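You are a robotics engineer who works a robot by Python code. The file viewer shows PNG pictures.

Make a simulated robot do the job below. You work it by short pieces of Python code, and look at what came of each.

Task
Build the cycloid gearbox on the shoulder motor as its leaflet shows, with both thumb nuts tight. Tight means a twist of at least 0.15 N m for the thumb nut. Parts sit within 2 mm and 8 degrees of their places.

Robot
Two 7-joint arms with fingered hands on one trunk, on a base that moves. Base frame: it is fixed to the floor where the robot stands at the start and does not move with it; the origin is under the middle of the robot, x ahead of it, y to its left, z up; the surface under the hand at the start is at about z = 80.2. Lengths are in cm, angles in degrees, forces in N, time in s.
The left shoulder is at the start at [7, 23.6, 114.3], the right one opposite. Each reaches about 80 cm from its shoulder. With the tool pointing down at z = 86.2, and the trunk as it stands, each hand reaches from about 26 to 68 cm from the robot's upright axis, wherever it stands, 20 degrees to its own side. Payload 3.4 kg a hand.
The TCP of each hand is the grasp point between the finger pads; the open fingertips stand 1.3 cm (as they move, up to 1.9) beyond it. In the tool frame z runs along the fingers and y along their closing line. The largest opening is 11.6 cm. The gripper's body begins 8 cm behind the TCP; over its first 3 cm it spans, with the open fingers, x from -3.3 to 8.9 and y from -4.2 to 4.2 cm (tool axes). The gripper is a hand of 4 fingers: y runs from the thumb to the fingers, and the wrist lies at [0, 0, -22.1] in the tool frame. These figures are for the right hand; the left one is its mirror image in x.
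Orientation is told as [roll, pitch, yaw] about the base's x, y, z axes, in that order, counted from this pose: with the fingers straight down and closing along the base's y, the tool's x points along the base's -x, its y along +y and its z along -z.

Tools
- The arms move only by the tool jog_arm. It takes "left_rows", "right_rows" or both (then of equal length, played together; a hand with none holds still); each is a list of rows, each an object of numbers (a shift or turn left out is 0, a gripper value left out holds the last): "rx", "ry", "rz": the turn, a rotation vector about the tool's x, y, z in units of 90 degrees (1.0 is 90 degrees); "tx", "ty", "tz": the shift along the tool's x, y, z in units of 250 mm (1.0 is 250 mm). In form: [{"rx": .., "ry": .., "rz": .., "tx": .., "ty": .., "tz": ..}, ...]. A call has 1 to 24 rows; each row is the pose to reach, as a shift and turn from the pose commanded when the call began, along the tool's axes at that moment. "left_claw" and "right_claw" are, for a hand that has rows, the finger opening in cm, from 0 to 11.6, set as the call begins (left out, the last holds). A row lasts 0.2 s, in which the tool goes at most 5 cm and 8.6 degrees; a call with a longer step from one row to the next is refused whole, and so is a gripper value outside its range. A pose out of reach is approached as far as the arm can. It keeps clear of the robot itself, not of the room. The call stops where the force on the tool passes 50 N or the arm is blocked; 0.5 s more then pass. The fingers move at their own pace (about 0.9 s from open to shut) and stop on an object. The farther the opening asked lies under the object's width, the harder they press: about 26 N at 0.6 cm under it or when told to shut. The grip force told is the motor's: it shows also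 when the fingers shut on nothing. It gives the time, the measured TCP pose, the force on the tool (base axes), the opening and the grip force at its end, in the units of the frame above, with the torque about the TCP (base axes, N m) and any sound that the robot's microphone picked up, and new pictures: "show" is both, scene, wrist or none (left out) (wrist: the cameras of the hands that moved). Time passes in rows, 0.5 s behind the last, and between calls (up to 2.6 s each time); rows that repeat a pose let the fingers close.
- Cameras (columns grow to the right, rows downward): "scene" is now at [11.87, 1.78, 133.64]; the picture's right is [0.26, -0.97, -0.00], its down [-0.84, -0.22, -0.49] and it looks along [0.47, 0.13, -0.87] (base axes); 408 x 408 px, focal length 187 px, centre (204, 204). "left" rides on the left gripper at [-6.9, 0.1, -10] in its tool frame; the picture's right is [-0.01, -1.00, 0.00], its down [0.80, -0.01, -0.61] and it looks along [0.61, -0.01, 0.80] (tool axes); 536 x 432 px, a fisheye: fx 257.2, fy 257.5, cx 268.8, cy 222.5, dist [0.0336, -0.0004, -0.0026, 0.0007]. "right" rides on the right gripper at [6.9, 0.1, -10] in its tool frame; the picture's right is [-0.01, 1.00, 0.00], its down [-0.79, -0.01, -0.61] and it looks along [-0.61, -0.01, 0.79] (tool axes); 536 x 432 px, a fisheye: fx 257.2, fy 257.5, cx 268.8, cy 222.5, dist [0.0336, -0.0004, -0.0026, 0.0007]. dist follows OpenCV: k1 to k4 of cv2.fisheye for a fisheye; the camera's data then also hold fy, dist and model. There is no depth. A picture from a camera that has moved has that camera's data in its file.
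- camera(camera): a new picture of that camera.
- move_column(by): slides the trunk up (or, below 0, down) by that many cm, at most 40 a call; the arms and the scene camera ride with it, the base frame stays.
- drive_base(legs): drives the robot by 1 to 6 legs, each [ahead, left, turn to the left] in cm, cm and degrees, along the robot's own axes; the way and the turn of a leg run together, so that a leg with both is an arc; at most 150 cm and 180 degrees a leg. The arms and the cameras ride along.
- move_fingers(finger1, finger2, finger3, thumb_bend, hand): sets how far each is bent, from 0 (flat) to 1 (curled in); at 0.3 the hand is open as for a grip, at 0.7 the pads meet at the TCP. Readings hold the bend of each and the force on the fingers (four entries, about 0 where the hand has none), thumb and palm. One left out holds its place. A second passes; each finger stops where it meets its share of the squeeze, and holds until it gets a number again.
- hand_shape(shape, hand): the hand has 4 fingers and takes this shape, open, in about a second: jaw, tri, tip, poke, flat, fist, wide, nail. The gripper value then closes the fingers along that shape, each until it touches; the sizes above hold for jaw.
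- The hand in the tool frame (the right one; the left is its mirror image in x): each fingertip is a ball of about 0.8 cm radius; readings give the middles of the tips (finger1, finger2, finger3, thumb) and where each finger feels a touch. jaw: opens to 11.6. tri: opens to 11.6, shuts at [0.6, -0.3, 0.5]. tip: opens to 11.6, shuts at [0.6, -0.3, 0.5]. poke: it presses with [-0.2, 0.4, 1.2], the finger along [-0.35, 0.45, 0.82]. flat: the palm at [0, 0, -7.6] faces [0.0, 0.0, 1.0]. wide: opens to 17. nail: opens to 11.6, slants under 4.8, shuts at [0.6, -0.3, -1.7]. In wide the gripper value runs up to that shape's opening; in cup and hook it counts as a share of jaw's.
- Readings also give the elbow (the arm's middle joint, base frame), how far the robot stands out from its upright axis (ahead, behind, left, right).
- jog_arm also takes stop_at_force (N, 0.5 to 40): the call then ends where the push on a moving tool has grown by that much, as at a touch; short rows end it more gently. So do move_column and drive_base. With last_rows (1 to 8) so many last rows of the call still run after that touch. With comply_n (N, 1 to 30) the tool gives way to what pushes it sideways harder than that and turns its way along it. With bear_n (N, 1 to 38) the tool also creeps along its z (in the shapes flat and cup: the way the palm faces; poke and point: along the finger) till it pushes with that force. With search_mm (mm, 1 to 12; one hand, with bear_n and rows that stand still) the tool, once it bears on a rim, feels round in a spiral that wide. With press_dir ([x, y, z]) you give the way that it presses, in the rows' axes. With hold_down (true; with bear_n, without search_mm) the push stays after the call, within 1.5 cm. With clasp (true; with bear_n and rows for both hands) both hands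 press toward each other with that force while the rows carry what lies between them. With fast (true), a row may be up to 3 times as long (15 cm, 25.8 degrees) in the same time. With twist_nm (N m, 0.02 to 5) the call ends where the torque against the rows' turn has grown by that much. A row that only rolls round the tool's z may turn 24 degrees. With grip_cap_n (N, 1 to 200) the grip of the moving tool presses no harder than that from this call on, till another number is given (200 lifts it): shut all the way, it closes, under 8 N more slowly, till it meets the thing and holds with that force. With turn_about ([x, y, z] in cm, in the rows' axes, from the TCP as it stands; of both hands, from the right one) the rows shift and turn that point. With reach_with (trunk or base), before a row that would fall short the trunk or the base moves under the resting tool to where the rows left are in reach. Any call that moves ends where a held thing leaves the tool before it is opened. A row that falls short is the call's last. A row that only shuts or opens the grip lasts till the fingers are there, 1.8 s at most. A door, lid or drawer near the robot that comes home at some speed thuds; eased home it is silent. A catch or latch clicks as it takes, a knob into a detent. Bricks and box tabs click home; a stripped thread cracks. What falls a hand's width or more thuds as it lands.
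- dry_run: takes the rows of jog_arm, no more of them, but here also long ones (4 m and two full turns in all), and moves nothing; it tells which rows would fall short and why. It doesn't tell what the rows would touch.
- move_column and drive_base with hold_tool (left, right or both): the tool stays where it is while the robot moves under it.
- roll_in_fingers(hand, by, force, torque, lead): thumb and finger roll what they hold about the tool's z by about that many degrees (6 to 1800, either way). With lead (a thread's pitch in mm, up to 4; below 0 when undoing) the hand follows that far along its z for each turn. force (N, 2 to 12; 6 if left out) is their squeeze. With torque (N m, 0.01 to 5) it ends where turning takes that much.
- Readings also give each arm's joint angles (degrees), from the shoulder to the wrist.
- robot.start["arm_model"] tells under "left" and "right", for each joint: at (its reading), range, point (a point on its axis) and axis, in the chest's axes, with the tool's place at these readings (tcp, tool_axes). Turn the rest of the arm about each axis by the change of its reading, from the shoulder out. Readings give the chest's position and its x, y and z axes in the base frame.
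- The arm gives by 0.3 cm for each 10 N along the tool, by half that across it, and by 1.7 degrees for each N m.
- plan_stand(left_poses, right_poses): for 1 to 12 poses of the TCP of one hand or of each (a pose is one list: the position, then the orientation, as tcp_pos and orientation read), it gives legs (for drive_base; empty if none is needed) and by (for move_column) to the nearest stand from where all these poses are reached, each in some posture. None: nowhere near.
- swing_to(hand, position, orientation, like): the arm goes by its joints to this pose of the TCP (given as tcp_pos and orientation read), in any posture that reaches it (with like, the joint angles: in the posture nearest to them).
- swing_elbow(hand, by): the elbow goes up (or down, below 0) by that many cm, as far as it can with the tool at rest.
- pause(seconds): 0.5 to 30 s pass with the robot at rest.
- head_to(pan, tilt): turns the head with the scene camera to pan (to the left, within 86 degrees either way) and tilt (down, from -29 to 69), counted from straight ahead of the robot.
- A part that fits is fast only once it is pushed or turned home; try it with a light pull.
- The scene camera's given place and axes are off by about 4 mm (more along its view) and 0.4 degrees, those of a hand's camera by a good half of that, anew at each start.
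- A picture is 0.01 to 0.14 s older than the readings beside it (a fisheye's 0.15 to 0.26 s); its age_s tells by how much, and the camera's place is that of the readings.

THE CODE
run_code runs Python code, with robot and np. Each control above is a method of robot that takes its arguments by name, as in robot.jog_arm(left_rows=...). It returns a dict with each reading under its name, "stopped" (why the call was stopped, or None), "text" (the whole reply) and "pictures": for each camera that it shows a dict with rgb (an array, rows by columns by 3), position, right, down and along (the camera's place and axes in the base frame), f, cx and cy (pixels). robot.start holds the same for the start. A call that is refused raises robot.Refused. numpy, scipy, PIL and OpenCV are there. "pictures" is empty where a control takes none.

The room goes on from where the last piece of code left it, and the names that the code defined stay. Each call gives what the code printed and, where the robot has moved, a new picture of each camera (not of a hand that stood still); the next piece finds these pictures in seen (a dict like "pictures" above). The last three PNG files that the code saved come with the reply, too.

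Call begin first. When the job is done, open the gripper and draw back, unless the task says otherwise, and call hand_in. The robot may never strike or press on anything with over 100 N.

Request:
begin()

```text
The code runs in /workdir/runs/start0.
t: 0.0
left_tcp_pos: [44.53, 26.0, 115.51]
left_orientation: [-0.1, 0.1, 0.1]
left_wrist_force: [0.3, -0.3, 0.1]
left_torque: [-0.01, 0.0, 0.0]
left_grip_width: 11.57
left_gripper_force: 0.1
left_shape: jaw
left_bend: [0.3, 0.3, 0.3, 0.3]
left_finger forces: [0.0, 0.0, 0.1, 0.1, 0.0, 0.0]
left_fingertips: [[-1.9, 6.57, 0.54], [1.81, 6.62, 0.51], [1.9, -6.64, 0.51], [-1.94, -6.57, 0.52]]
left_joint angles: [119.8, 52.5, -86.6, 93.0, 111.1, -115.3, 135.9]
left_elbow: [23.2, 43.47, 124.12]
right_tcp_pos: [55.43, -17.29, 116.53]
right_orientation: [-0.1, 0.1, 0.1]
right_wrist_force: [0.1, -0.2, 0.4]
right_torque: [-0.01, -0.01, -0.01]
right_grip_width: 11.6
right_gripper_force: 0.0
right_shape: jaw
right_bend: [0.3, 0.3, 0.3, 0.3]
right_finger forces: [0.0, 0.0, 0.1, 0.0, 0.1, 0.0]
right_fingertips: [[1.84, 6.63, 0.49], [-1.92, 6.67, 0.49], [-1.85, -6.67, 0.44], [1.97, -6.57, 0.48]]
right_joint angles: [113.9, 21.0, -83.4, 52.6, 99.4, -115.3, -54.9]
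right_elbow: [31.0, -30.78, 125.56]
trunk travel left (down, up): [-65.0, 29.0]
robot x, y, heading: [-0.04, 0.04, 0.2]
stands out: [60.5, 26.3, 50.2, 37.4]
chest position: [0.43, 0.1, 114.32]
chest axes: [[1.0, 0.0, -0.0031], [0.0, 1.0, -0.0005], [0.0031, 0.0005, 1.0]]
head pan, tilt: [14.8, 60.4]
at 0 s; pictures: scene, right, left
```

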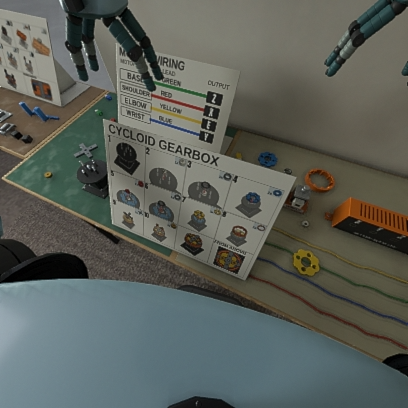

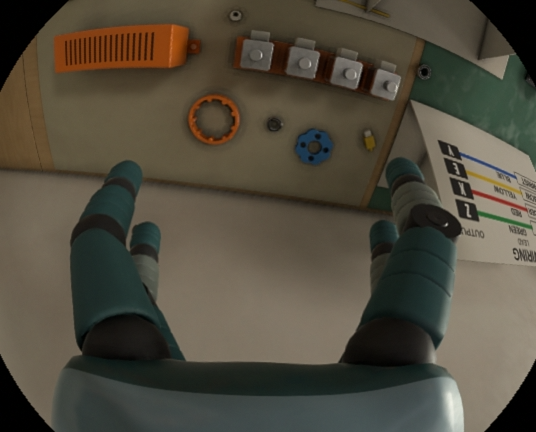

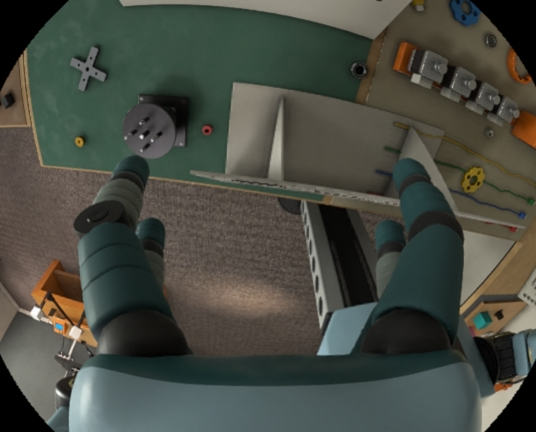

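```python
import cv2, numpy as np, json
from PIL import Image
print(robot.start.keys())
P=robot.start['pictures']
for k,v in P.items():
    print(k,{a:b for a,b in v.items() if a!='rgb'})
def save(name,rgb,box=None,s=3):
    im=rgb if box is None else rgb[box[1]:box[3],box[0]:box[2]]
    im=cv2.resize(im,None,fx=s,fy=s,interpolation=cv2.INTER_CUBIC)
    Image.fromarray(im).save(name)
save('a.png',P['scene']['rgb'],(95,110,305,290),6)
save('b.png',P['left']['rgb'],None,2.5)
save('c.png',P['right']['rgb'],None,2.5)
print(robot.start['arm_model'])
```

```text
dict_keys(['stopped', 'text', 't', 'left_tcp_pos', 'left_orientation', 'left_wrist_force', 'left_torque', 'left_grip_width', 'left_gripper_force', 'left_shape', 'left_bend', 'left_finger forces', 'left_fingertips', 'left_joint angles', 'left_elbow', 'right_tcp_pos', 'right_orientation', 'right_wrist_force', 'right_torque', 'right_grip_width', 'right_gripper_force', 'right_shape', 'right_bend', 'right_finger forces', 'right_fingertips', 'right_joint angles', 'right_elbow', 'trunk travel left (down, up)', 'robot x, y, heading', 'stands out', 'chest position', 'chest axes', 'head pan, tilt', 'pictures', 'arm_model'])
scene {'position': array([ 11.87,   1.78, 133.64]), 'right': array([ 2.556e-01, -9.668e-01, -3.000e-04]), 'down': array([-0.8422, -0.2225, -0.4911]), 'along': array([ 0.4747,  0.1258, -0.8711]), 'f': 187.4, 'cx': 204.0, 'cy': 204.0, 'age_s': 0.039}
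right {'position': array([ 48.58, -17.31, 126.51]), 'right': array([ 9.e-03,  1.e+00, -9.e-04]), 'down': array([ 0.7952, -0.0065,  0.6063]), 'along': array([ 0.6063, -0.0062, -0.7953]), 'f': 257.2, 'cx': 268.8, 'cy': 222.5, 'fy': 257.5, 'dist': array([ 0.0336, -0.0004, -0.0026,  0.0007]), 'model': 'fisheye', 'age_s': 0.202}
left {'position': array([ 51.38,  26.15, 125.5 ]), 'right': array([ 0.0102, -0.9999,  0.0015]), 'down': array([-0.7945, -0.0072,  0.6073]), 'along': array([-0.6072, -0.0074, -0.7945]), 'f': 257.2, 'cx': 268.8, 'cy': 222.5, 'fy': 257.5, 'dist': array([ 0.0336, -0.0004, -0.0026,  0.0007]), 'model': 'fisheye', 'age_s': 0.199}
{'left': {'at': [119.79, 52.47, -86.61, 93.03, 111.06, -115.25, 135.94], 'range': [[-66.0, 170.0], [-23.0, 147.0], [-147.0, 147.0], [2.0, 144.0], [-164.0, 164.0], [-115.0, 115.0], [-172.0, 172.0]], 'point': [[6.65, 16.86, 0.04], [6.65, 23.55, 0.04], [10.98, 30.06, 2.54], [22.96, 43.49, 9.65], [30.67, 39.36, 14.77], [43.62, 25.96, 23.63], [43.65, 25.96, 18.13]], 'axis': [[0.0, -1.0, -0.0005], [-0.4995, -0.0005, 0.8663], [-0.5277, -0.7929, -0.3047], [0.5392, -0.0355, -0.8414], [-0.6275, 0.6494, -0.4296], [-0.7179, -0.6962, -0.0036], [-0.0049, -0.0002, 1.0]], 'slides': [False, False, False, False, False, False, False], 'tcp': [43.73, 25.97, 1.49], 'tool_axes': [[-1.0, -0.001, -0.0049], [-0.001, 1.0, 0.0002], [0.0049, 0.0002, -1.0]]}, 'right': {'at': [113.93, 20.95, -83.39, 52.58, 99.43, -115.25, -54.94], 'range': [[-66.0, 170.0], [-23.0, 147.0], [-147.0, 147.0], [2.0, 144.0], [-164.0, 164.0], [-115.0, 115.0], [-172.0, 172.0]], 'point': [[6.65, -16.98, 0.02], [6.65, -23.67, 0.02], [13.64, -26.6, 3.15], [30.76, -30.79, 11.16], [39.38, -28.18, 15.78], [54.62, -17.47, 24.66], [54.65, -17.46, 19.16]], 'axis': [[0.0, -1.0, -0.0005], [0.4084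, 0.0005, -0.9128], [0.8525, -0.3578, 0.3812], [-0.4433, -0.108, 0.8899], [0.7382, 0.5192, 0.4307], [0.5743, -0.8187, 0.0027], [0.0052, 0.0004, -1.0]], 'slides': [False, False, False, False, False, False, False], 'tcp': [54.73, -17.46, 2.52], 'tool_axes': [[-1.0, 0.0001, -0.0052], [0.0001, 1.0, 0.0004], [0.0052, 0.0004, -1.0]]}}
at 0 s; pictures: a.png, b.png, c.png
```

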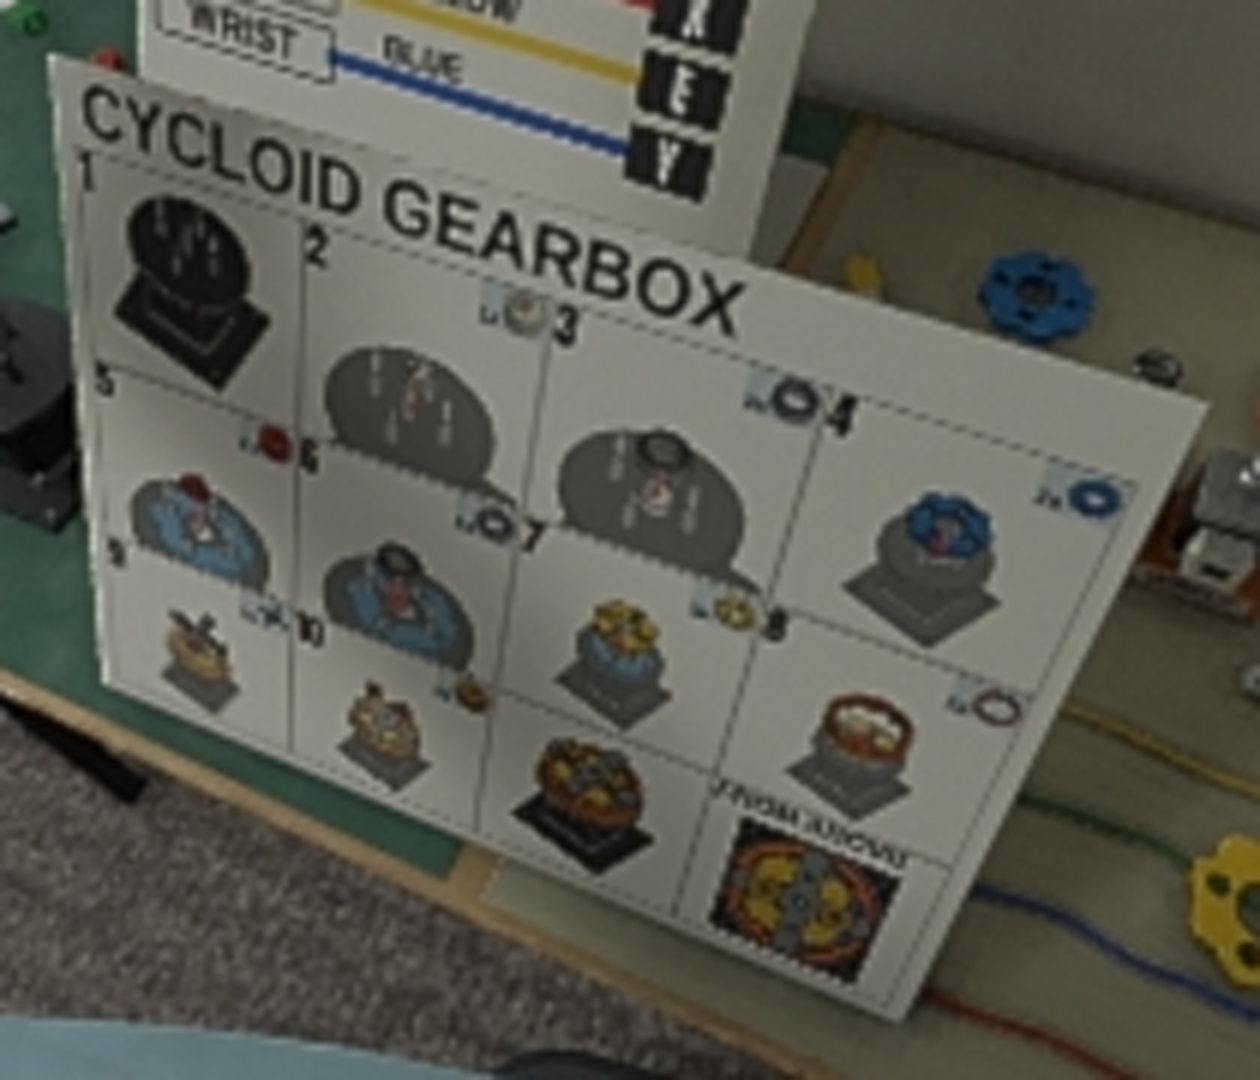

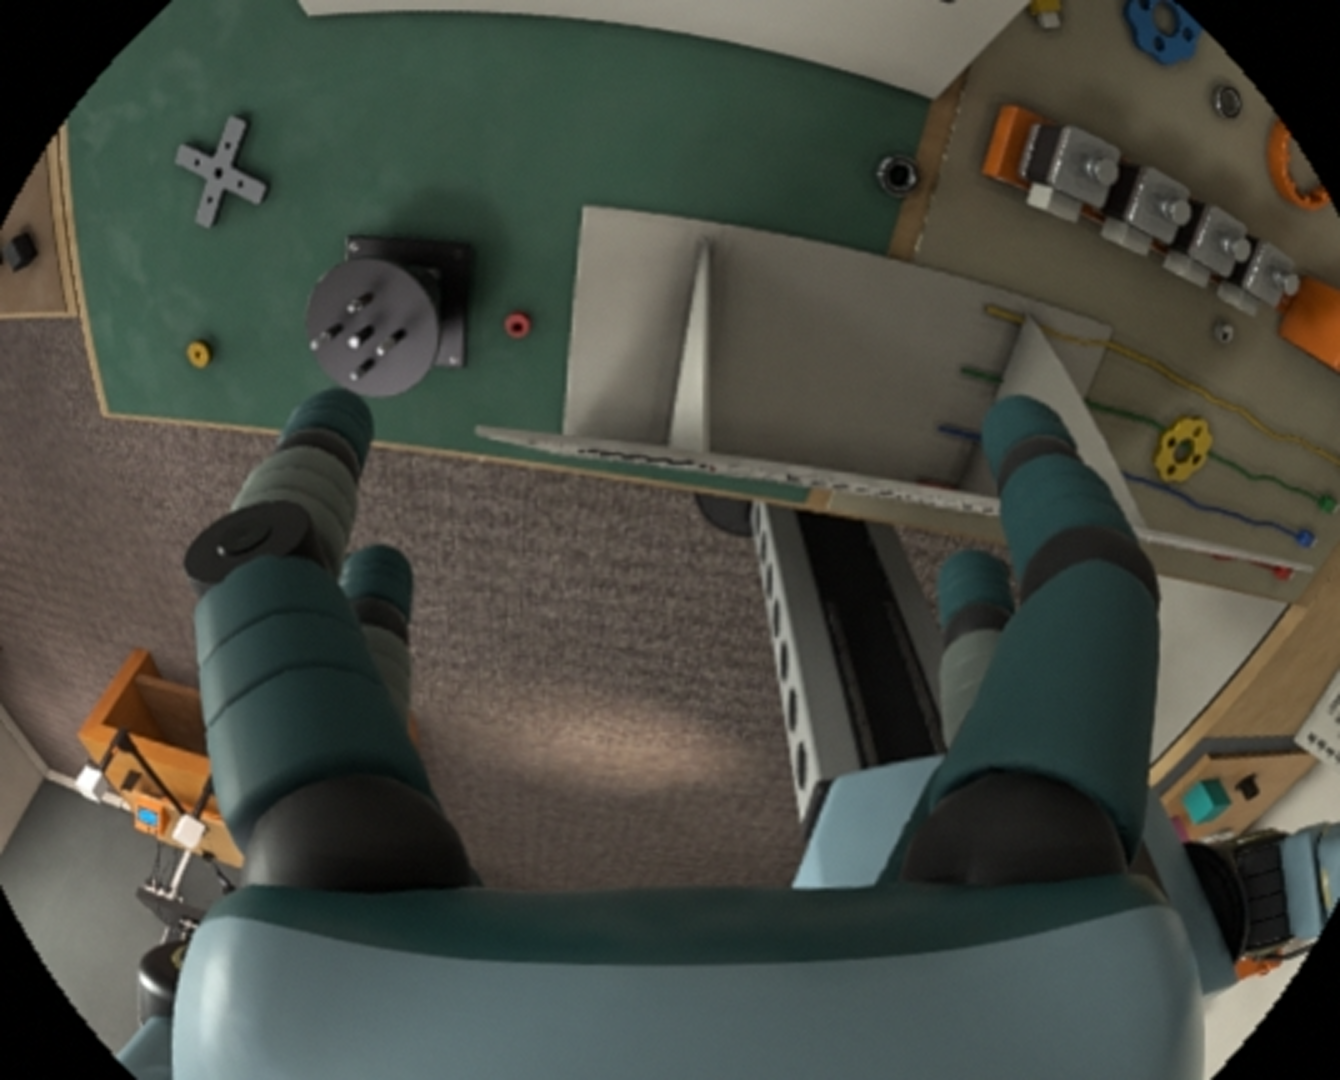

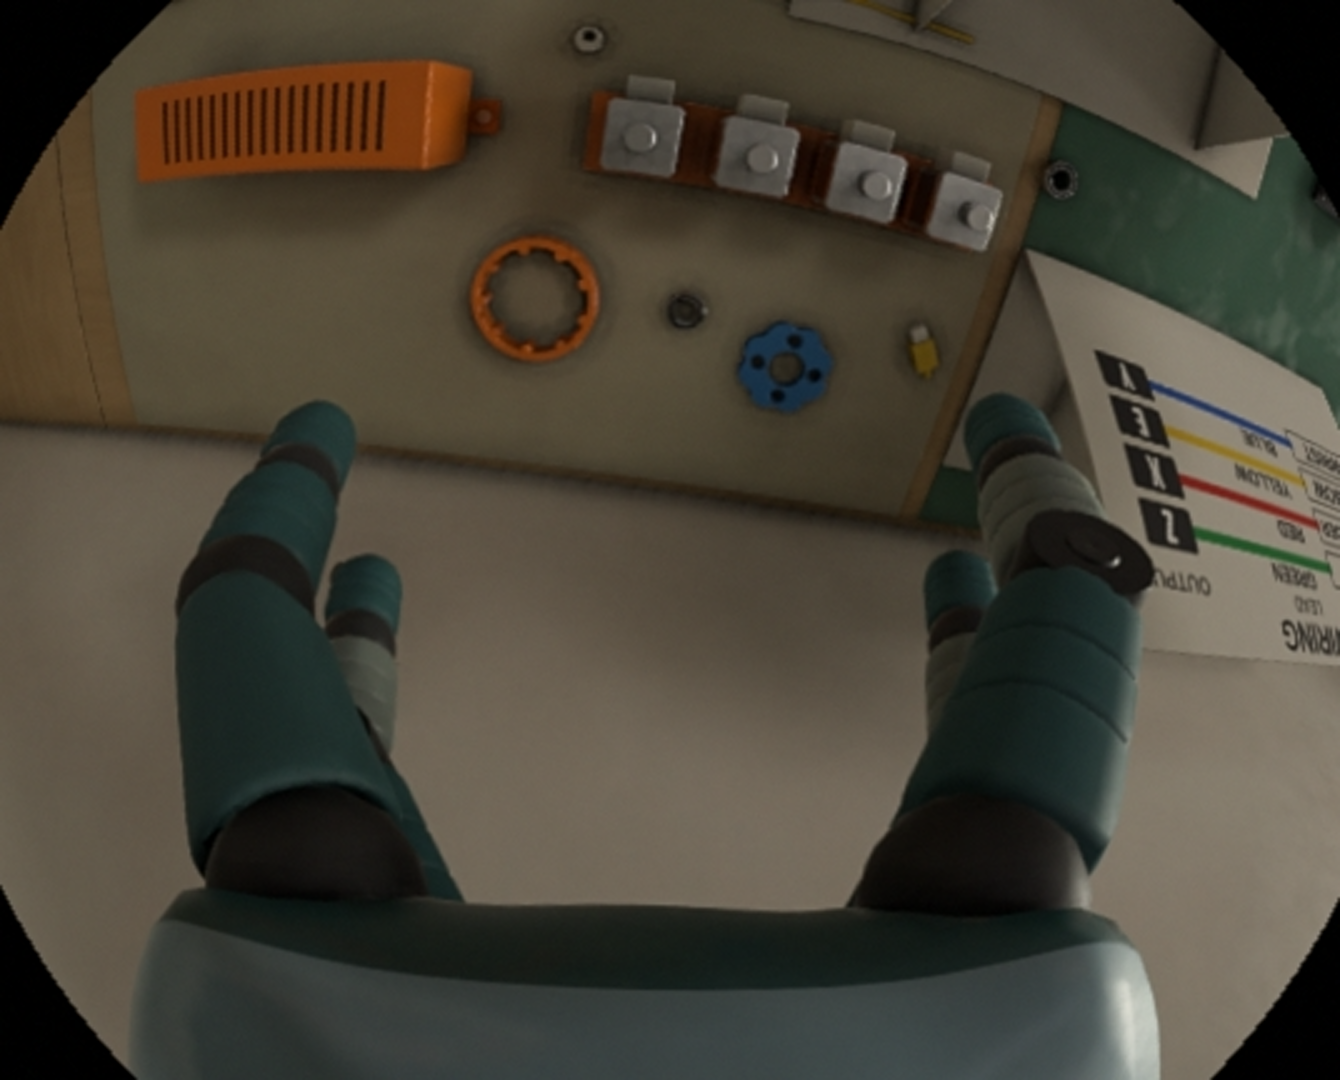

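```python
from scipy.spatial.transform import Rotation as Rot
np.set_printoptions(precision=2,suppress=True,linewidth=160)
R0=np.diag([-1.,1,-1])
def o2R(o): return Rot.from_euler('xyz',o,degrees=True).as_matrix()@R0
def R2o(R): return Rot.from_matrix(R@R0.T).as_euler('xyz',degrees=True)
def camR(p): return np.array([p['right'],p['down'],p['along']]).T
def ray(p,u,v):
    if p.get('model')=='fisheye':
        x=(u-p['cx'])/p['f']; y=(v-p['cy'])/p['fy']; td=np.hypot(x,y); k=p['dist']; t=td
        for _ in range(20):
            t=td/(1+k[0]*t**2+k[1]*t**4+k[2]*t**6+k[3]*t**8)
        d=np.array([np.sin(t)*x/max(td,1e-9),np.sin(t)*y/max(td,1e-9),np.cos(t)])
    else:
        d=np.array([(u-p['cx'])/p['f'],(v-p['cy'])/p['f'],1]); d/=np.linalg.norm(d)
    return camR(p)@d
def bp(p,u,v,z):
    d=ray(p,u,v); o=np.array(p['position']); return o+d*(z-o[2])/d[2]
def proj(p,X):
    X=np.asarray(X,float); c=(X-np.array(p['position']))@camR(p)
    if p.get('model')=='fisheye':
        r=np.hypot(c[...,0],c[...,1]); t=np.arctan2(r,c[...,2]); k=p['dist']
        td=t*(1+k[0]*t**2+k[1]*t**4+k[2]*t**6+k[3]*t**8); r=np.maximum(r,1e-9)
        return np.stack([p['cx']+p['f']*td*c[...,0]/r,p['cy']+p['fy']*td*c[...,1]/r],-1)
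    return np.stack([p['cx']+p['f']*c[...,0]/c[...,2],p['cy']+p['f']*c[...,1]/c[...,2]],-1)
def tri(obs):
    A=np.zeros((3,3));b=np.zeros(3)
    for p,u,v in obs:
        d=ray(p,u,v);M=np.eye(3)-np.outer(d,d);A+=M;b+=M@np.array(p['position'])
    X=np.linalg.solve(A,b)
    return X,[np.round(proj(p,X)-[u,v],1) for p,u,v in obs]
L,Rr,S=P['left'],P['right'],P['scene']
for n,p,u,v in [('cross',L,87,69),('ynut',L,80,142),('redcam',L,207,130),('bearA',L,359,70),('bearA',Rr,424,72),('bearB',L,490,40),('bearB',Rr,274,124),('whitecam',L,490,133),('whitecam',Rr,236,15),('ydisc',L,473,180),('bdisc',Rr,314,147),('ring',Rr,214,119),('yplug',Rr,369,140),('basecorner',L,188,98),('basecorner',L,186,146),('basecorner',L,139,95),
  ('stand',L,234,83),('stand',L,226,173),('stand',L,444,131),('edge',L,42,166),('edge',L,328,203),('back',Rr,0,168),('back',Rr,365,208),('wir',L,123,6),('wir',L,373,39)]:
    print(n,bp(p,u,v,80.5))
print('leaf TL',tri([(L,191,172),(S,103,119)]))
print('leaf TR',tri([(L,525,228),(S,296,177)]))
print('leaf BL',bp(S,112,224,80.3),'BR',bp(S,245,280,80.3))
print('shaft',tri([(L,142,137),(S,84,168)]))
print(bp(S,110,97,80.5),bp(S,98,113,80.5))
save('a.png',S['rgb'],(0,0,204,230),5)
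```

```text
cross [52.43 59.77 80.5 ]
ynut [37.99 65.8  80.5 ]
redcam [37.9  37.11 80.5 ]
bearA [49.44 10.86 80.5 ]
bearA [49.24 11.1  80.5 ]
bearB [ 61.65 -16.5   80.5 ]
bearB [ 61.36 -16.53  80.5 ]
whitecam [ 42.36 -23.01  80.5 ]
whitecam [ 41.97 -22.54  80.5 ]
ydisc [ 30.21 -22.97  80.5 ]
bdisc [65.78 -8.95 80.5 ]
ring [ 60.06 -27.37  80.5 ]
yplug [63.85  1.81 80.5 ]
basecorner [44.03 40.03 80.5 ]
basecorner [34.95 41.5  80.5 ]
basecorner [45.57 49.34 80.5 ]
stand [46.21 31.84 80.5 ]
stand [29.06 34.21 80.5 ]
stand [40.59 -9.49 80.5 ]
edge [33.66 80.73 80.5 ]
edge [22.29 13.25 80.5 ]
back [ 63.72 -93.32  80.5 ]
back [79.74  4.   80.5 ]
wir [62.25 50.56 80.5 ]
wir [55.19  8.94 80.5 ]
leaf TL (array([ 41.95,  32.77, 106.49]), [array([-2.4,  1.7]), array([1.2, 0.3])])
leaf TR (array([ 36.37,  -9.03, 106.68]), [array([-1.2, -0. ]), array([ 0.9, -0.7])])
leaf BL [26.85 35.09 80.3 ] BR [21.29 -6.99 80.3 ]
shaft (array([39.47, 46.77, 88.39]), [array([-3.4,  2.6]), array([2.6, 0.5])])
[86.32 68.17 80.5 ] [73.97 67.38 80.5 ]
at 0 s; pictures: a.png
```

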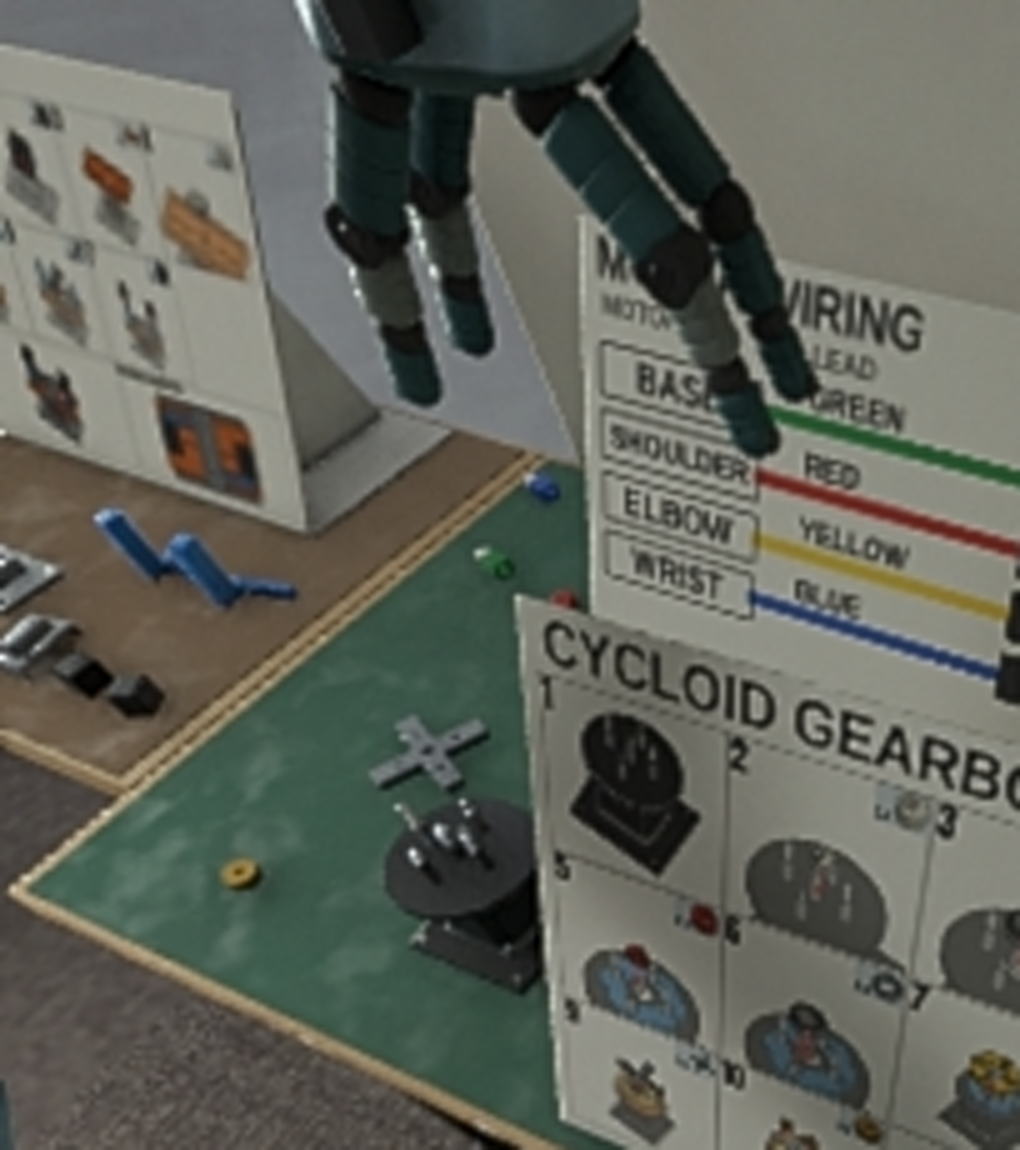

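```python
ims=[]
for pan,tilt in [(60,45),(-45,50),(0,30),(85,60)]:
    r=robot.head_to(pan=pan,tilt=tilt); ims.append(r['pictures']['scene'])
H1=ims
save('a.png',np.vstack([np.hstack([ims[0]['rgb'],ims[1]['rgb']]),np.hstack([ims[2]['rgb'],ims[3]['rgb']])]),None,2)
print(r['text'])
```

```text
t: 7.3
left_tcp_pos: [44.53, 26.01, 115.52]
left_orientation: [-0.2, 0.1, 0.1]
left_wrist_force: [-0.2, -0.3, 0.4]
left_torque: [-0.03, 0.01, 0.01]
left_grip_width: 11.57
left_gripper_force: 0.1
left_shape: jaw
left_bend: [0.3, 0.3, 0.3, 0.3]
left_finger forces: [0.0, 0.1, 0.0, 0.0, 0.0, 0.0]
left_fingertips: [[-1.9, 6.57, 0.54], [1.81, 6.62, 0.51], [1.9, -6.64, 0.51], [-1.94, -6.57, 0.52]]
left_joint angles: [119.8, 52.4, -86.6, 92.9, 111.1, -115.3, 135.9]
left_elbow: [23.27, 43.23, 123.54]
right_tcp_pos: [55.44, -17.27, 116.56]
right_orientation: [-0.2, 0.1, 0.1]
right_wrist_force: [0.4, 0.4, 0.2]
right_torque: [-0.01, 0.03, 0.03]
right_grip_width: 11.6
right_gripper_force: 0.1
right_shape: jaw
right_bend: [0.3, 0.3, 0.3, 0.3]
right_finger forces: [0.0, 0.1, 0.0, 0.0, 0.0, 0.0]
right_fingertips: [[1.84, 6.63, 0.49], [-1.92, 6.67, 0.49], [-1.85, -6.67, 0.44], [1.97, -6.57, 0.48]]
right_joint angles: [113.9, 20.8, -83.4, 52.3, 99.4, -115.3, -55.0]
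right_elbow: [31.59, -30.8, 125.3]
trunk travel left (down, up): [-65.0, 29.0]
robot x, y, heading: [-0.04, 0.04, 0.2]
stands out: [60.5, 26.3, 50.2, 37.3]
chest position: [0.43, 0.1, 114.32]
chest axes: [[1.0, 0.0, -0.0031], [0.0, 1.0, -0.0006], [0.0031, 0.0006, 1.0]]
head pan, tilt: [85.0, 60.0]
at 7 s; pictures: scene, a.png
```

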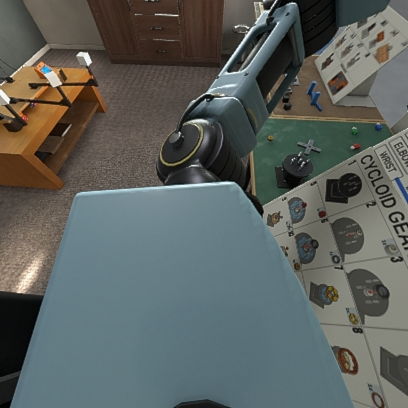

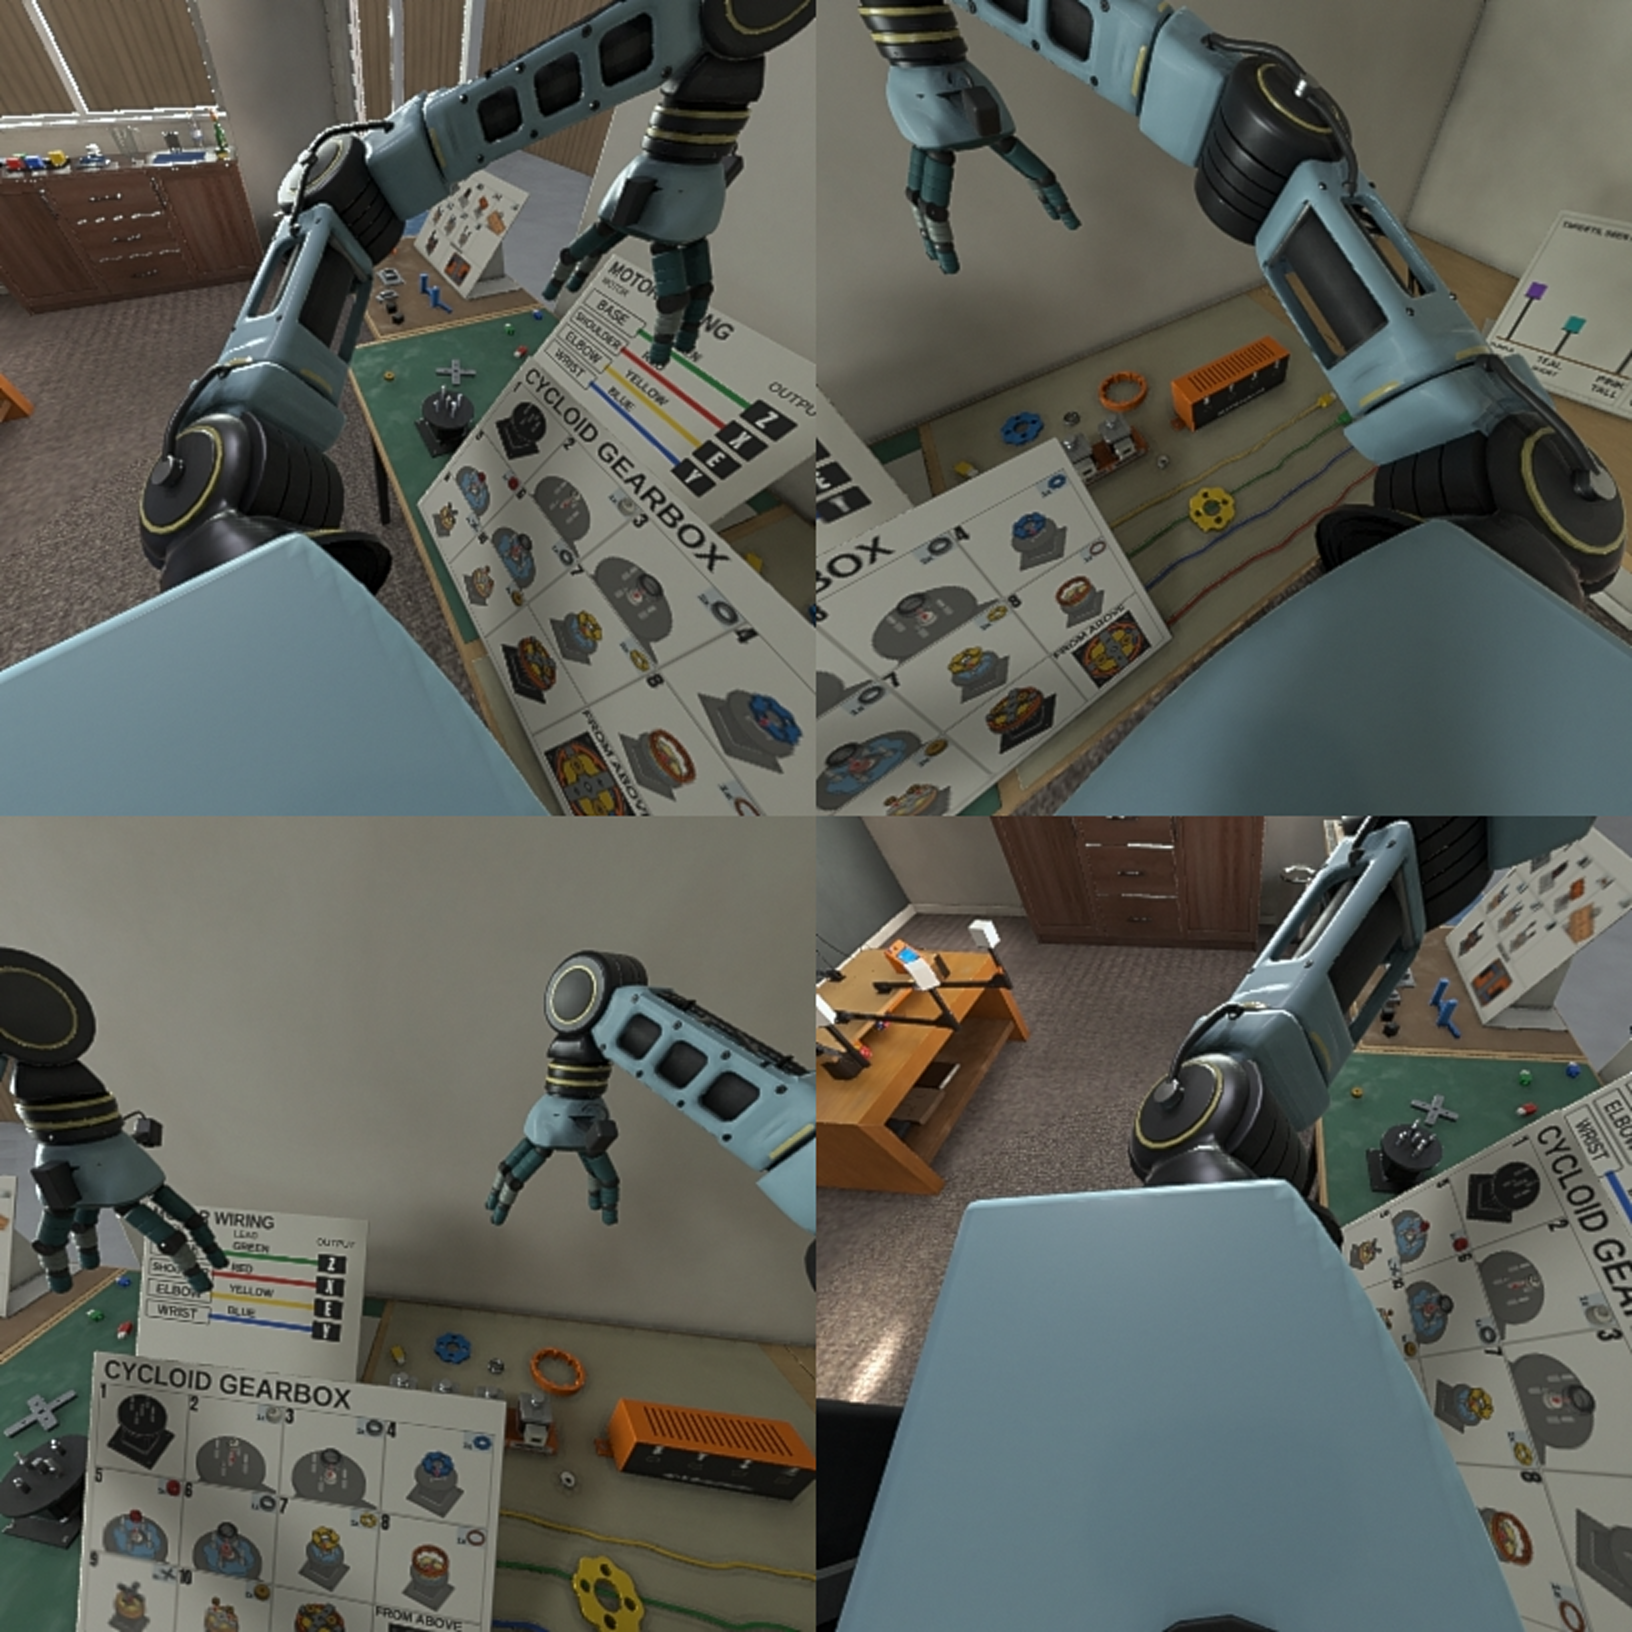

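```python
ST={'r':r}
def upd(r):
    ST['r']=r; return r
def pose(h):
    r=ST['r']; return np.array(r[h+'_tcp_pos'],float), o2R(r[h+'_orientation'])
def brief(r,h):
    print(f"t={r['t']} stop={r['stopped']} pos={r[h+'_tcp_pos']} ori={r[h+'_orientation']} F={r[h+'_wrist_force']} T={r[h+'_torque']} w={r[h+'_grip_width']} gf={r[h+'_gripper_force']}")
    known=set(robot.start.keys())
    for k in r:
        if k not in known and k!='arm_model': print('   ',k,':',r[k])
def mkrow(dp_tool,rv_tool):
    return dict(tx=float(dp_tool[0]/25),ty=float(dp_tool[1]/25),tz=float(dp_tool[2]/25),rx=float(rv_tool[0]/(np.pi/2)),ry=float(rv_tool[1]/(np.pi/2)),rz=float(rv_tool[2]/(np.pi/2)))
def rows_to(h,p=None,R=None,step=3.0,astep=7.0,nmin=1):
    p0,Ra=pose(h)
    dp=np.zeros(3) if p is None else Ra.T@(np.array(p,float)-p0)
    rv=np.zeros(3) if R is None else Rot.from_matrix(Ra.T@R).as_rotvec()
    n=int(max(nmin,np.ceil(np.linalg.norm(dp)/step),np.ceil(np.degrees(np.linalg.norm(rv))/astep)))
    return [mkrow(dp*(i+1)/n,rv*(i+1)/n) for i in range(n)]
def jog(h,rows,claw=None,quiet=False,**kw):
    a={h+'_rows':rows}
    if claw is not None: a[h+'_claw']=claw
    r=upd(robot.jog_arm(**a,**kw))
    if not quiet or r['stopped']: brief(r,h)
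    return r
def goto(h,p=None,R=None,step=3.0,astep=7.0,claw=None,quiet=False,**kw):
    if R is not None and np.shape(R)==(3,): R=o2R(R)
    for it in range(6):
        rows=rows_to(h,p,R,step,astep)
        last=len(rows)<=24
        r=jog(h,rows[:24],claw,quiet=(quiet or not last),**kw)
        if last or r['stopped']: break
    return r
def dry(h,p=None,R=None):
    if R is not None and np.shape(R)==(3,): R=o2R(R)
    rows=rows_to(h,p,R,5,8)
    if len(rows)>24: rows=rows_to(h,p,R,1e9,1e9,24)
    r=robot.dry_run(**{h+'_rows':rows}); print(r['text'][:900]); return r
def cam(c):
    r=robot.camera(camera=c); return r['pictures'][c]
ims=[]
for pan,tilt in [(-86,40),(86,40)]:
    r=upd(robot.head_to(pan=pan,tilt=tilt)); ims.append(r['pictures']['scene'])
save('a.png',np.hstack([ims[0]['rgb'],ims[1]['rgb']]),None,2)
r=upd(robot.head_to(pan=15,tilt=50))
```

```text
at 15 s; pictures: scene, a.png
```

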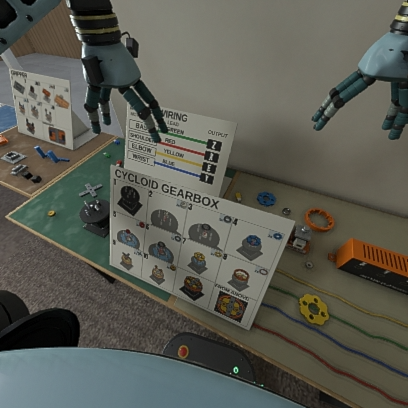

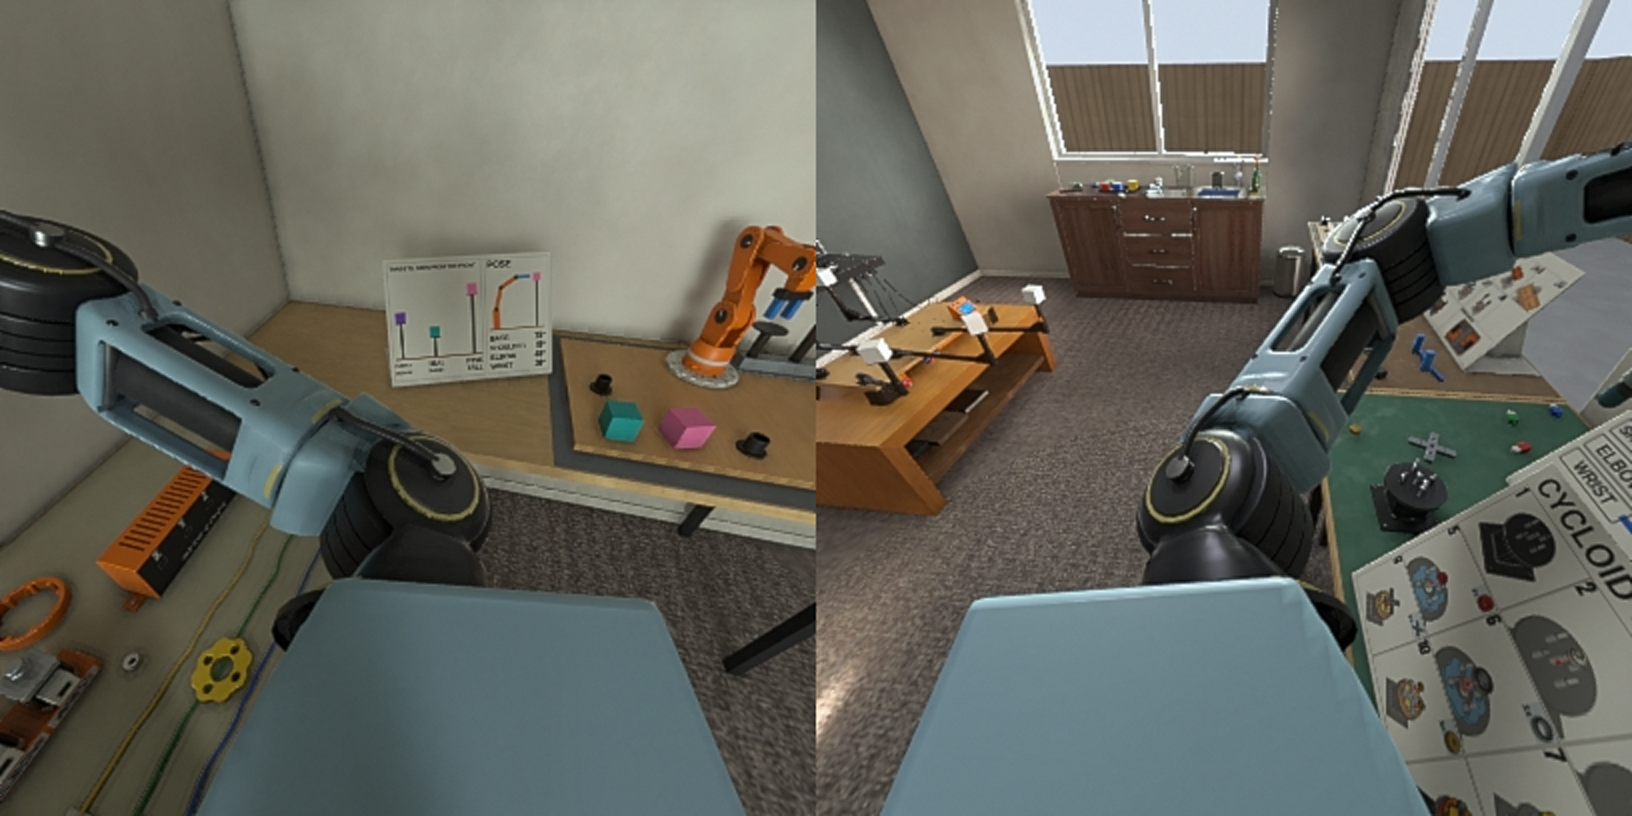

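```python
print(bp(ims[0],365,333,0),bp(ims[0],407,258,80),bp(ims[1],62,256,0),bp(ims[1],117,186,0))
r=upd(robot.drive_base(legs=[[-22,28,0]]))
print(r['text'])
```

```text
[-91.87 -53.71   0.  ] [-62.4  -51.77  80.  ] [-108.54  110.73    0.  ] [-91.45 214.43   0.  ]
t: 18.0
left_tcp_pos: [22.41, 53.44, 115.49]
left_orientation: [-0.2, 0.1, -0.4]
left_wrist_force: [0.2, -0.3, -0.3]
left_torque: [0.02, 0.02, 0.01]
left_grip_width: 11.57
left_gripper_force: 0.0
left_shape: jaw
left_bend: [0.3, 0.3, 0.3, 0.3]
left_finger forces: [0.0, 0.1, 0.0, 0.1, 0.1, 0.0]
left_fingertips: [[-1.9, 6.57, 0.54], [1.81, 6.62, 0.51], [1.9, -6.64, 0.51], [-1.94, -6.57, 0.52]]
left_joint angles: [119.8, 52.4, -86.6, 92.9, 111.1, -115.3, 135.9]
left_elbow: [1.43, 71.24, 123.72]
right_tcp_pos: [33.19, 9.95, 116.56]
right_orientation: [-0.1, 0.1, -0.3]
right_wrist_force: [-0.1, 0.2, 0.6]
right_torque: [0.01, -0.02, 0.01]
right_grip_width: 11.6
right_gripper_force: 0.1
right_shape: jaw
right_bend: [0.3, 0.3, 0.3, 0.3]
right_finger forces: [0.1, 0.0, 0.0, 0.0, 0.0, 0.0]
right_fingertips: [[1.84, 6.63, 0.49], [-1.92, 6.67, 0.49], [-1.85, -6.67, 0.44], [1.97, -6.57, 0.48]]
right_joint angles: [113.9, 20.8, -83.4, 52.3, 99.4, -115.3, -55.0]
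right_elbow: [8.6, -3.47, 125.76]
trunk travel left (down, up): [-65.0, 29.0]
robot x, y, heading: [-22.24, 27.79, -0.3]
stands out: [60.5, 26.3, 50.2, 37.3]
chest position: [-21.88, 27.69, 114.29]
chest axes: [[1.0, -0.0055, -0.0034], [0.0055, 1.0, -0.0004], [0.0034, 0.0003, 1.0]]
head pan, tilt: [15.0, 50.0]
at 18 s; pictures: scene, right, left
```

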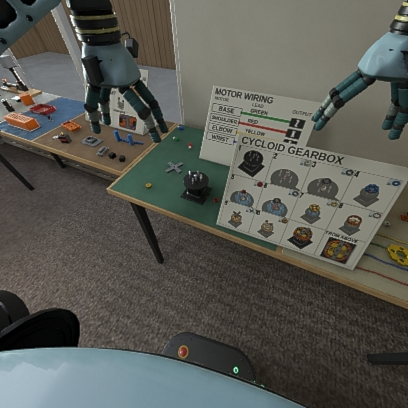

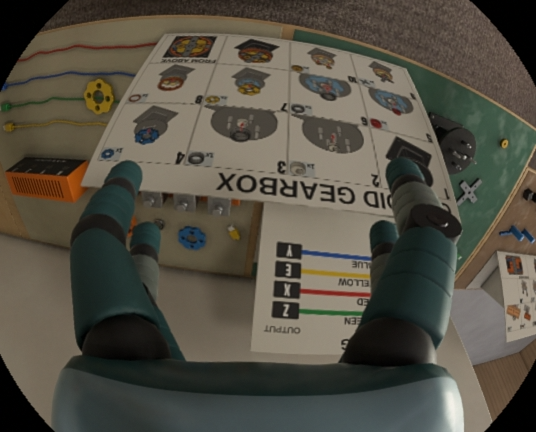

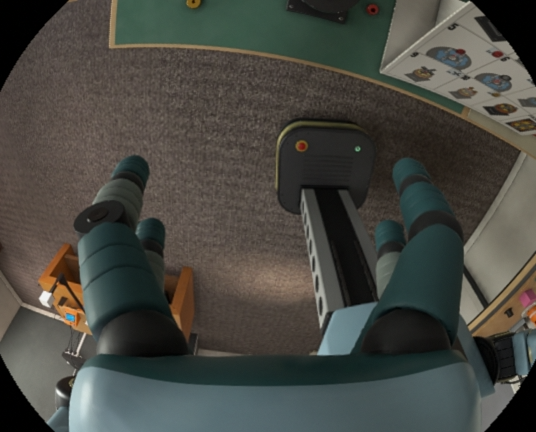

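```python
Q=seen['right']; S2=seen['scene']
TR,e=tri([(L,525,228),(S,296,177),(Q,82,185)]);print(TR,e)
TL,e=tri([(L,191,172),(S,103,119),(S2,241,133)]);print(TL,e)
BL,e=tri([(S,112,224),(S2,216,222),(seen['left'],381,72)]);print(BL,e)
BR,e=tri([(S,245,280),(S2,353,269),(Q,165,34)]);print(BR,e)
lu=(TR-TL+BR-BL);lu/=np.linalg.norm(lu); lv=(BL-TL+BR-TR);lv-=lu*(lv@lu);lv/=np.linalg.norm(lv); ln=np.cross(lu,lv)
print(lu,lv,ln,np.linalg.norm(TR-TL),np.linalg.norm(BL-TL))
RL=np.array([lv,-lu,ln]).T; print(np.linalg.det(RL),R2o(RL))
def leafpose(u,v,d=15.5):
    c=TL+lu*u+lv*v-ln*d
    return c-RL@np.array([6.9,0.1,-10])
for u,v in [(5,10),(37,10),(5,28),(37,28)]:
    print(leafpose(u,v)); dry('right',leafpose(u,v),RL)
```

```text
[ 36.32  -9.12 106.73] [array([-0.8,  0.5]), array([ 1.5, -0.6]), array([ 1.5, -0.2])]
[ 41.92  32.45 106.67] [array([0.7, 2.9]), array([ 2.1, -0.1]), array([-1.3, -0.1])]
[27.23 34.73 81.09] [array([ 0.6, -1.8]), array([0.5, 0.6]), array([-1.5,  2.2])]
[21.32 -6.96 81.14] [array([ 0.5, -0.6]), array([0. , 0.2]), array([ 0.6, -0.8])]
[-0.14 -0.99  0.  ] [-0.5   0.07 -0.86] [ 0.85 -0.12 -0.51] 41.946462329663916 29.593808157511486
1.0000000000000004 [ -0.15 -59.6   -7.74]
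[ 34.97  28.27 106.79]
every row is in reach
right fingertips at the last pose, as now bent (base frame): [[35.2, 34.9, 104.9], [37.1, 34.6, 108.2], [35.3, 21.6, 108.2], [33.4, 21.8, 104.9]]
[ 30.59  -3.43 106.83]
every row is in reach
right fingertips at the last pose, as now bent (base frame): [[30.8, 3.2, 104.9], [32.7, 2.9, 108.2], [30.9, -10.1, 108.2], [29.0, -9.9, 104.9]]
[25.95 29.49 91.26]
every row is in reach
right fingertips at the last pose, as now bent (base frame): [[26.2, 36.1, 89.4], [28.1, 35.9, 92.7], [26.3, 22.8, 92.7], [24.4, 23.1, 89.4]]
[21.56 -2.21 91.31]
right hand would fall short: row 7, 8 (row 7: joint 4 at its end (1 is at the shoulder); short by 2.7 cm and 5.0 degrees; the last pose is in reach with the trunk moved by 5.0 cm; with reach_with the robot looks for a place from which the rows are in reach)
right fingertips at the last pose, as now bent (base frame): [[21.8, 4.5, 89.4], [23.7, 4.2, 92.7], [21.9, -8.9, 92.7], [20.0, -8.6, 89.4]]
at 18 s; pictures: scene
```

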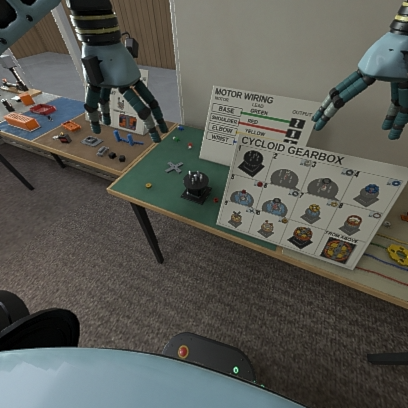

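```python
def rect(p,u0,u1,v0,v1,ppc=40):
    U,V=np.meshgrid(np.arange(u0,u1,1/ppc),np.arange(v0,v1,1/ppc))
    X=TL+U[...,None]*lu+V[...,None]*lv
    m=proj(p,X).astype(np.float32)
    return cv2.remap(p['rgb'],m[...,0],m[...,1],cv2.INTER_LANCZOS4)
goto('right',leafpose(16,10,24),RL)
LF={}
def shot(c,n=1):
    ps=[cam(c) for _ in range(n)]
    p=dict(ps[-1]); p['rgb']=np.mean([q['rgb'].astype(float) for q in ps],0).round().astype(np.uint8); return p
for i,u in enumerate([6,16,26,36]):
    r=goto('right',leafpose(u,10),RL,step=2)
    upd(robot.pause(seconds=0.5))
    LF[(0,i)]=shot('right',3)
ims=[rect(LF[(0,i)],u-6,u+6,2.5,13.5,55) for i,u in enumerate([6,16,26,36])]
Image.fromarray(np.vstack([np.hstack(ims[:2]),np.hstack(ims[2:])])).save('a.png')
```

```text
t=21.0 stop=None pos=[26.24, 18.54, 111.22] ori=[-0.3, -59.6, -7.5] F=[1.0, 0.9, 0.0] T=[0.01, 0.02, -0.04] w=11.6 gf=0.0
    right joints allow a turn about the tool's z of : [180.0, -200.0]
t=23.0 stop=None pos=[34.52, 27.17, 106.63] ori=[-0.3, -59.6, -7.5] F=[-0.6, -1.1, 0.2] T=[-0.03, 0.02, 0.03] w=11.6 gf=0.1
    right joints allow a turn about the tool's z of : [220.0, -200.0]
t=25.1 stop=None pos=[33.71, 17.34, 106.66] ori=[-0.2, -59.7, -7.8] F=[0.7, 0.0, 0.0] T=[0.03, -0.01, 0.0] w=11.6 gf=0.0
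    right joints allow a turn about the tool's z of : [240.0, -210.0]
t=27.3 stop=None pos=[31.87, 7.3, 106.8] ori=[-0.2, -59.6, -7.8] F=[-0.1, -0.1, -0.4] T=[-0.04, 0.01, -0.01] w=11.6 gf=0.0
    right joints allow a turn about the tool's z of : [260.0, -190.0]
t=29.4 stop=None pos=[30.91, -2.44, 106.92] ori=[-0.2, -59.6, -7.9] F=[0.5, 0.5, -0.2] T=[-0.01, 0.01, 0.0] w=11.6 gf=0.1
    right joints allow a turn about the tool's z of : [190.0, -160.0]
at 30 s; pictures: scene, right, a.png
```

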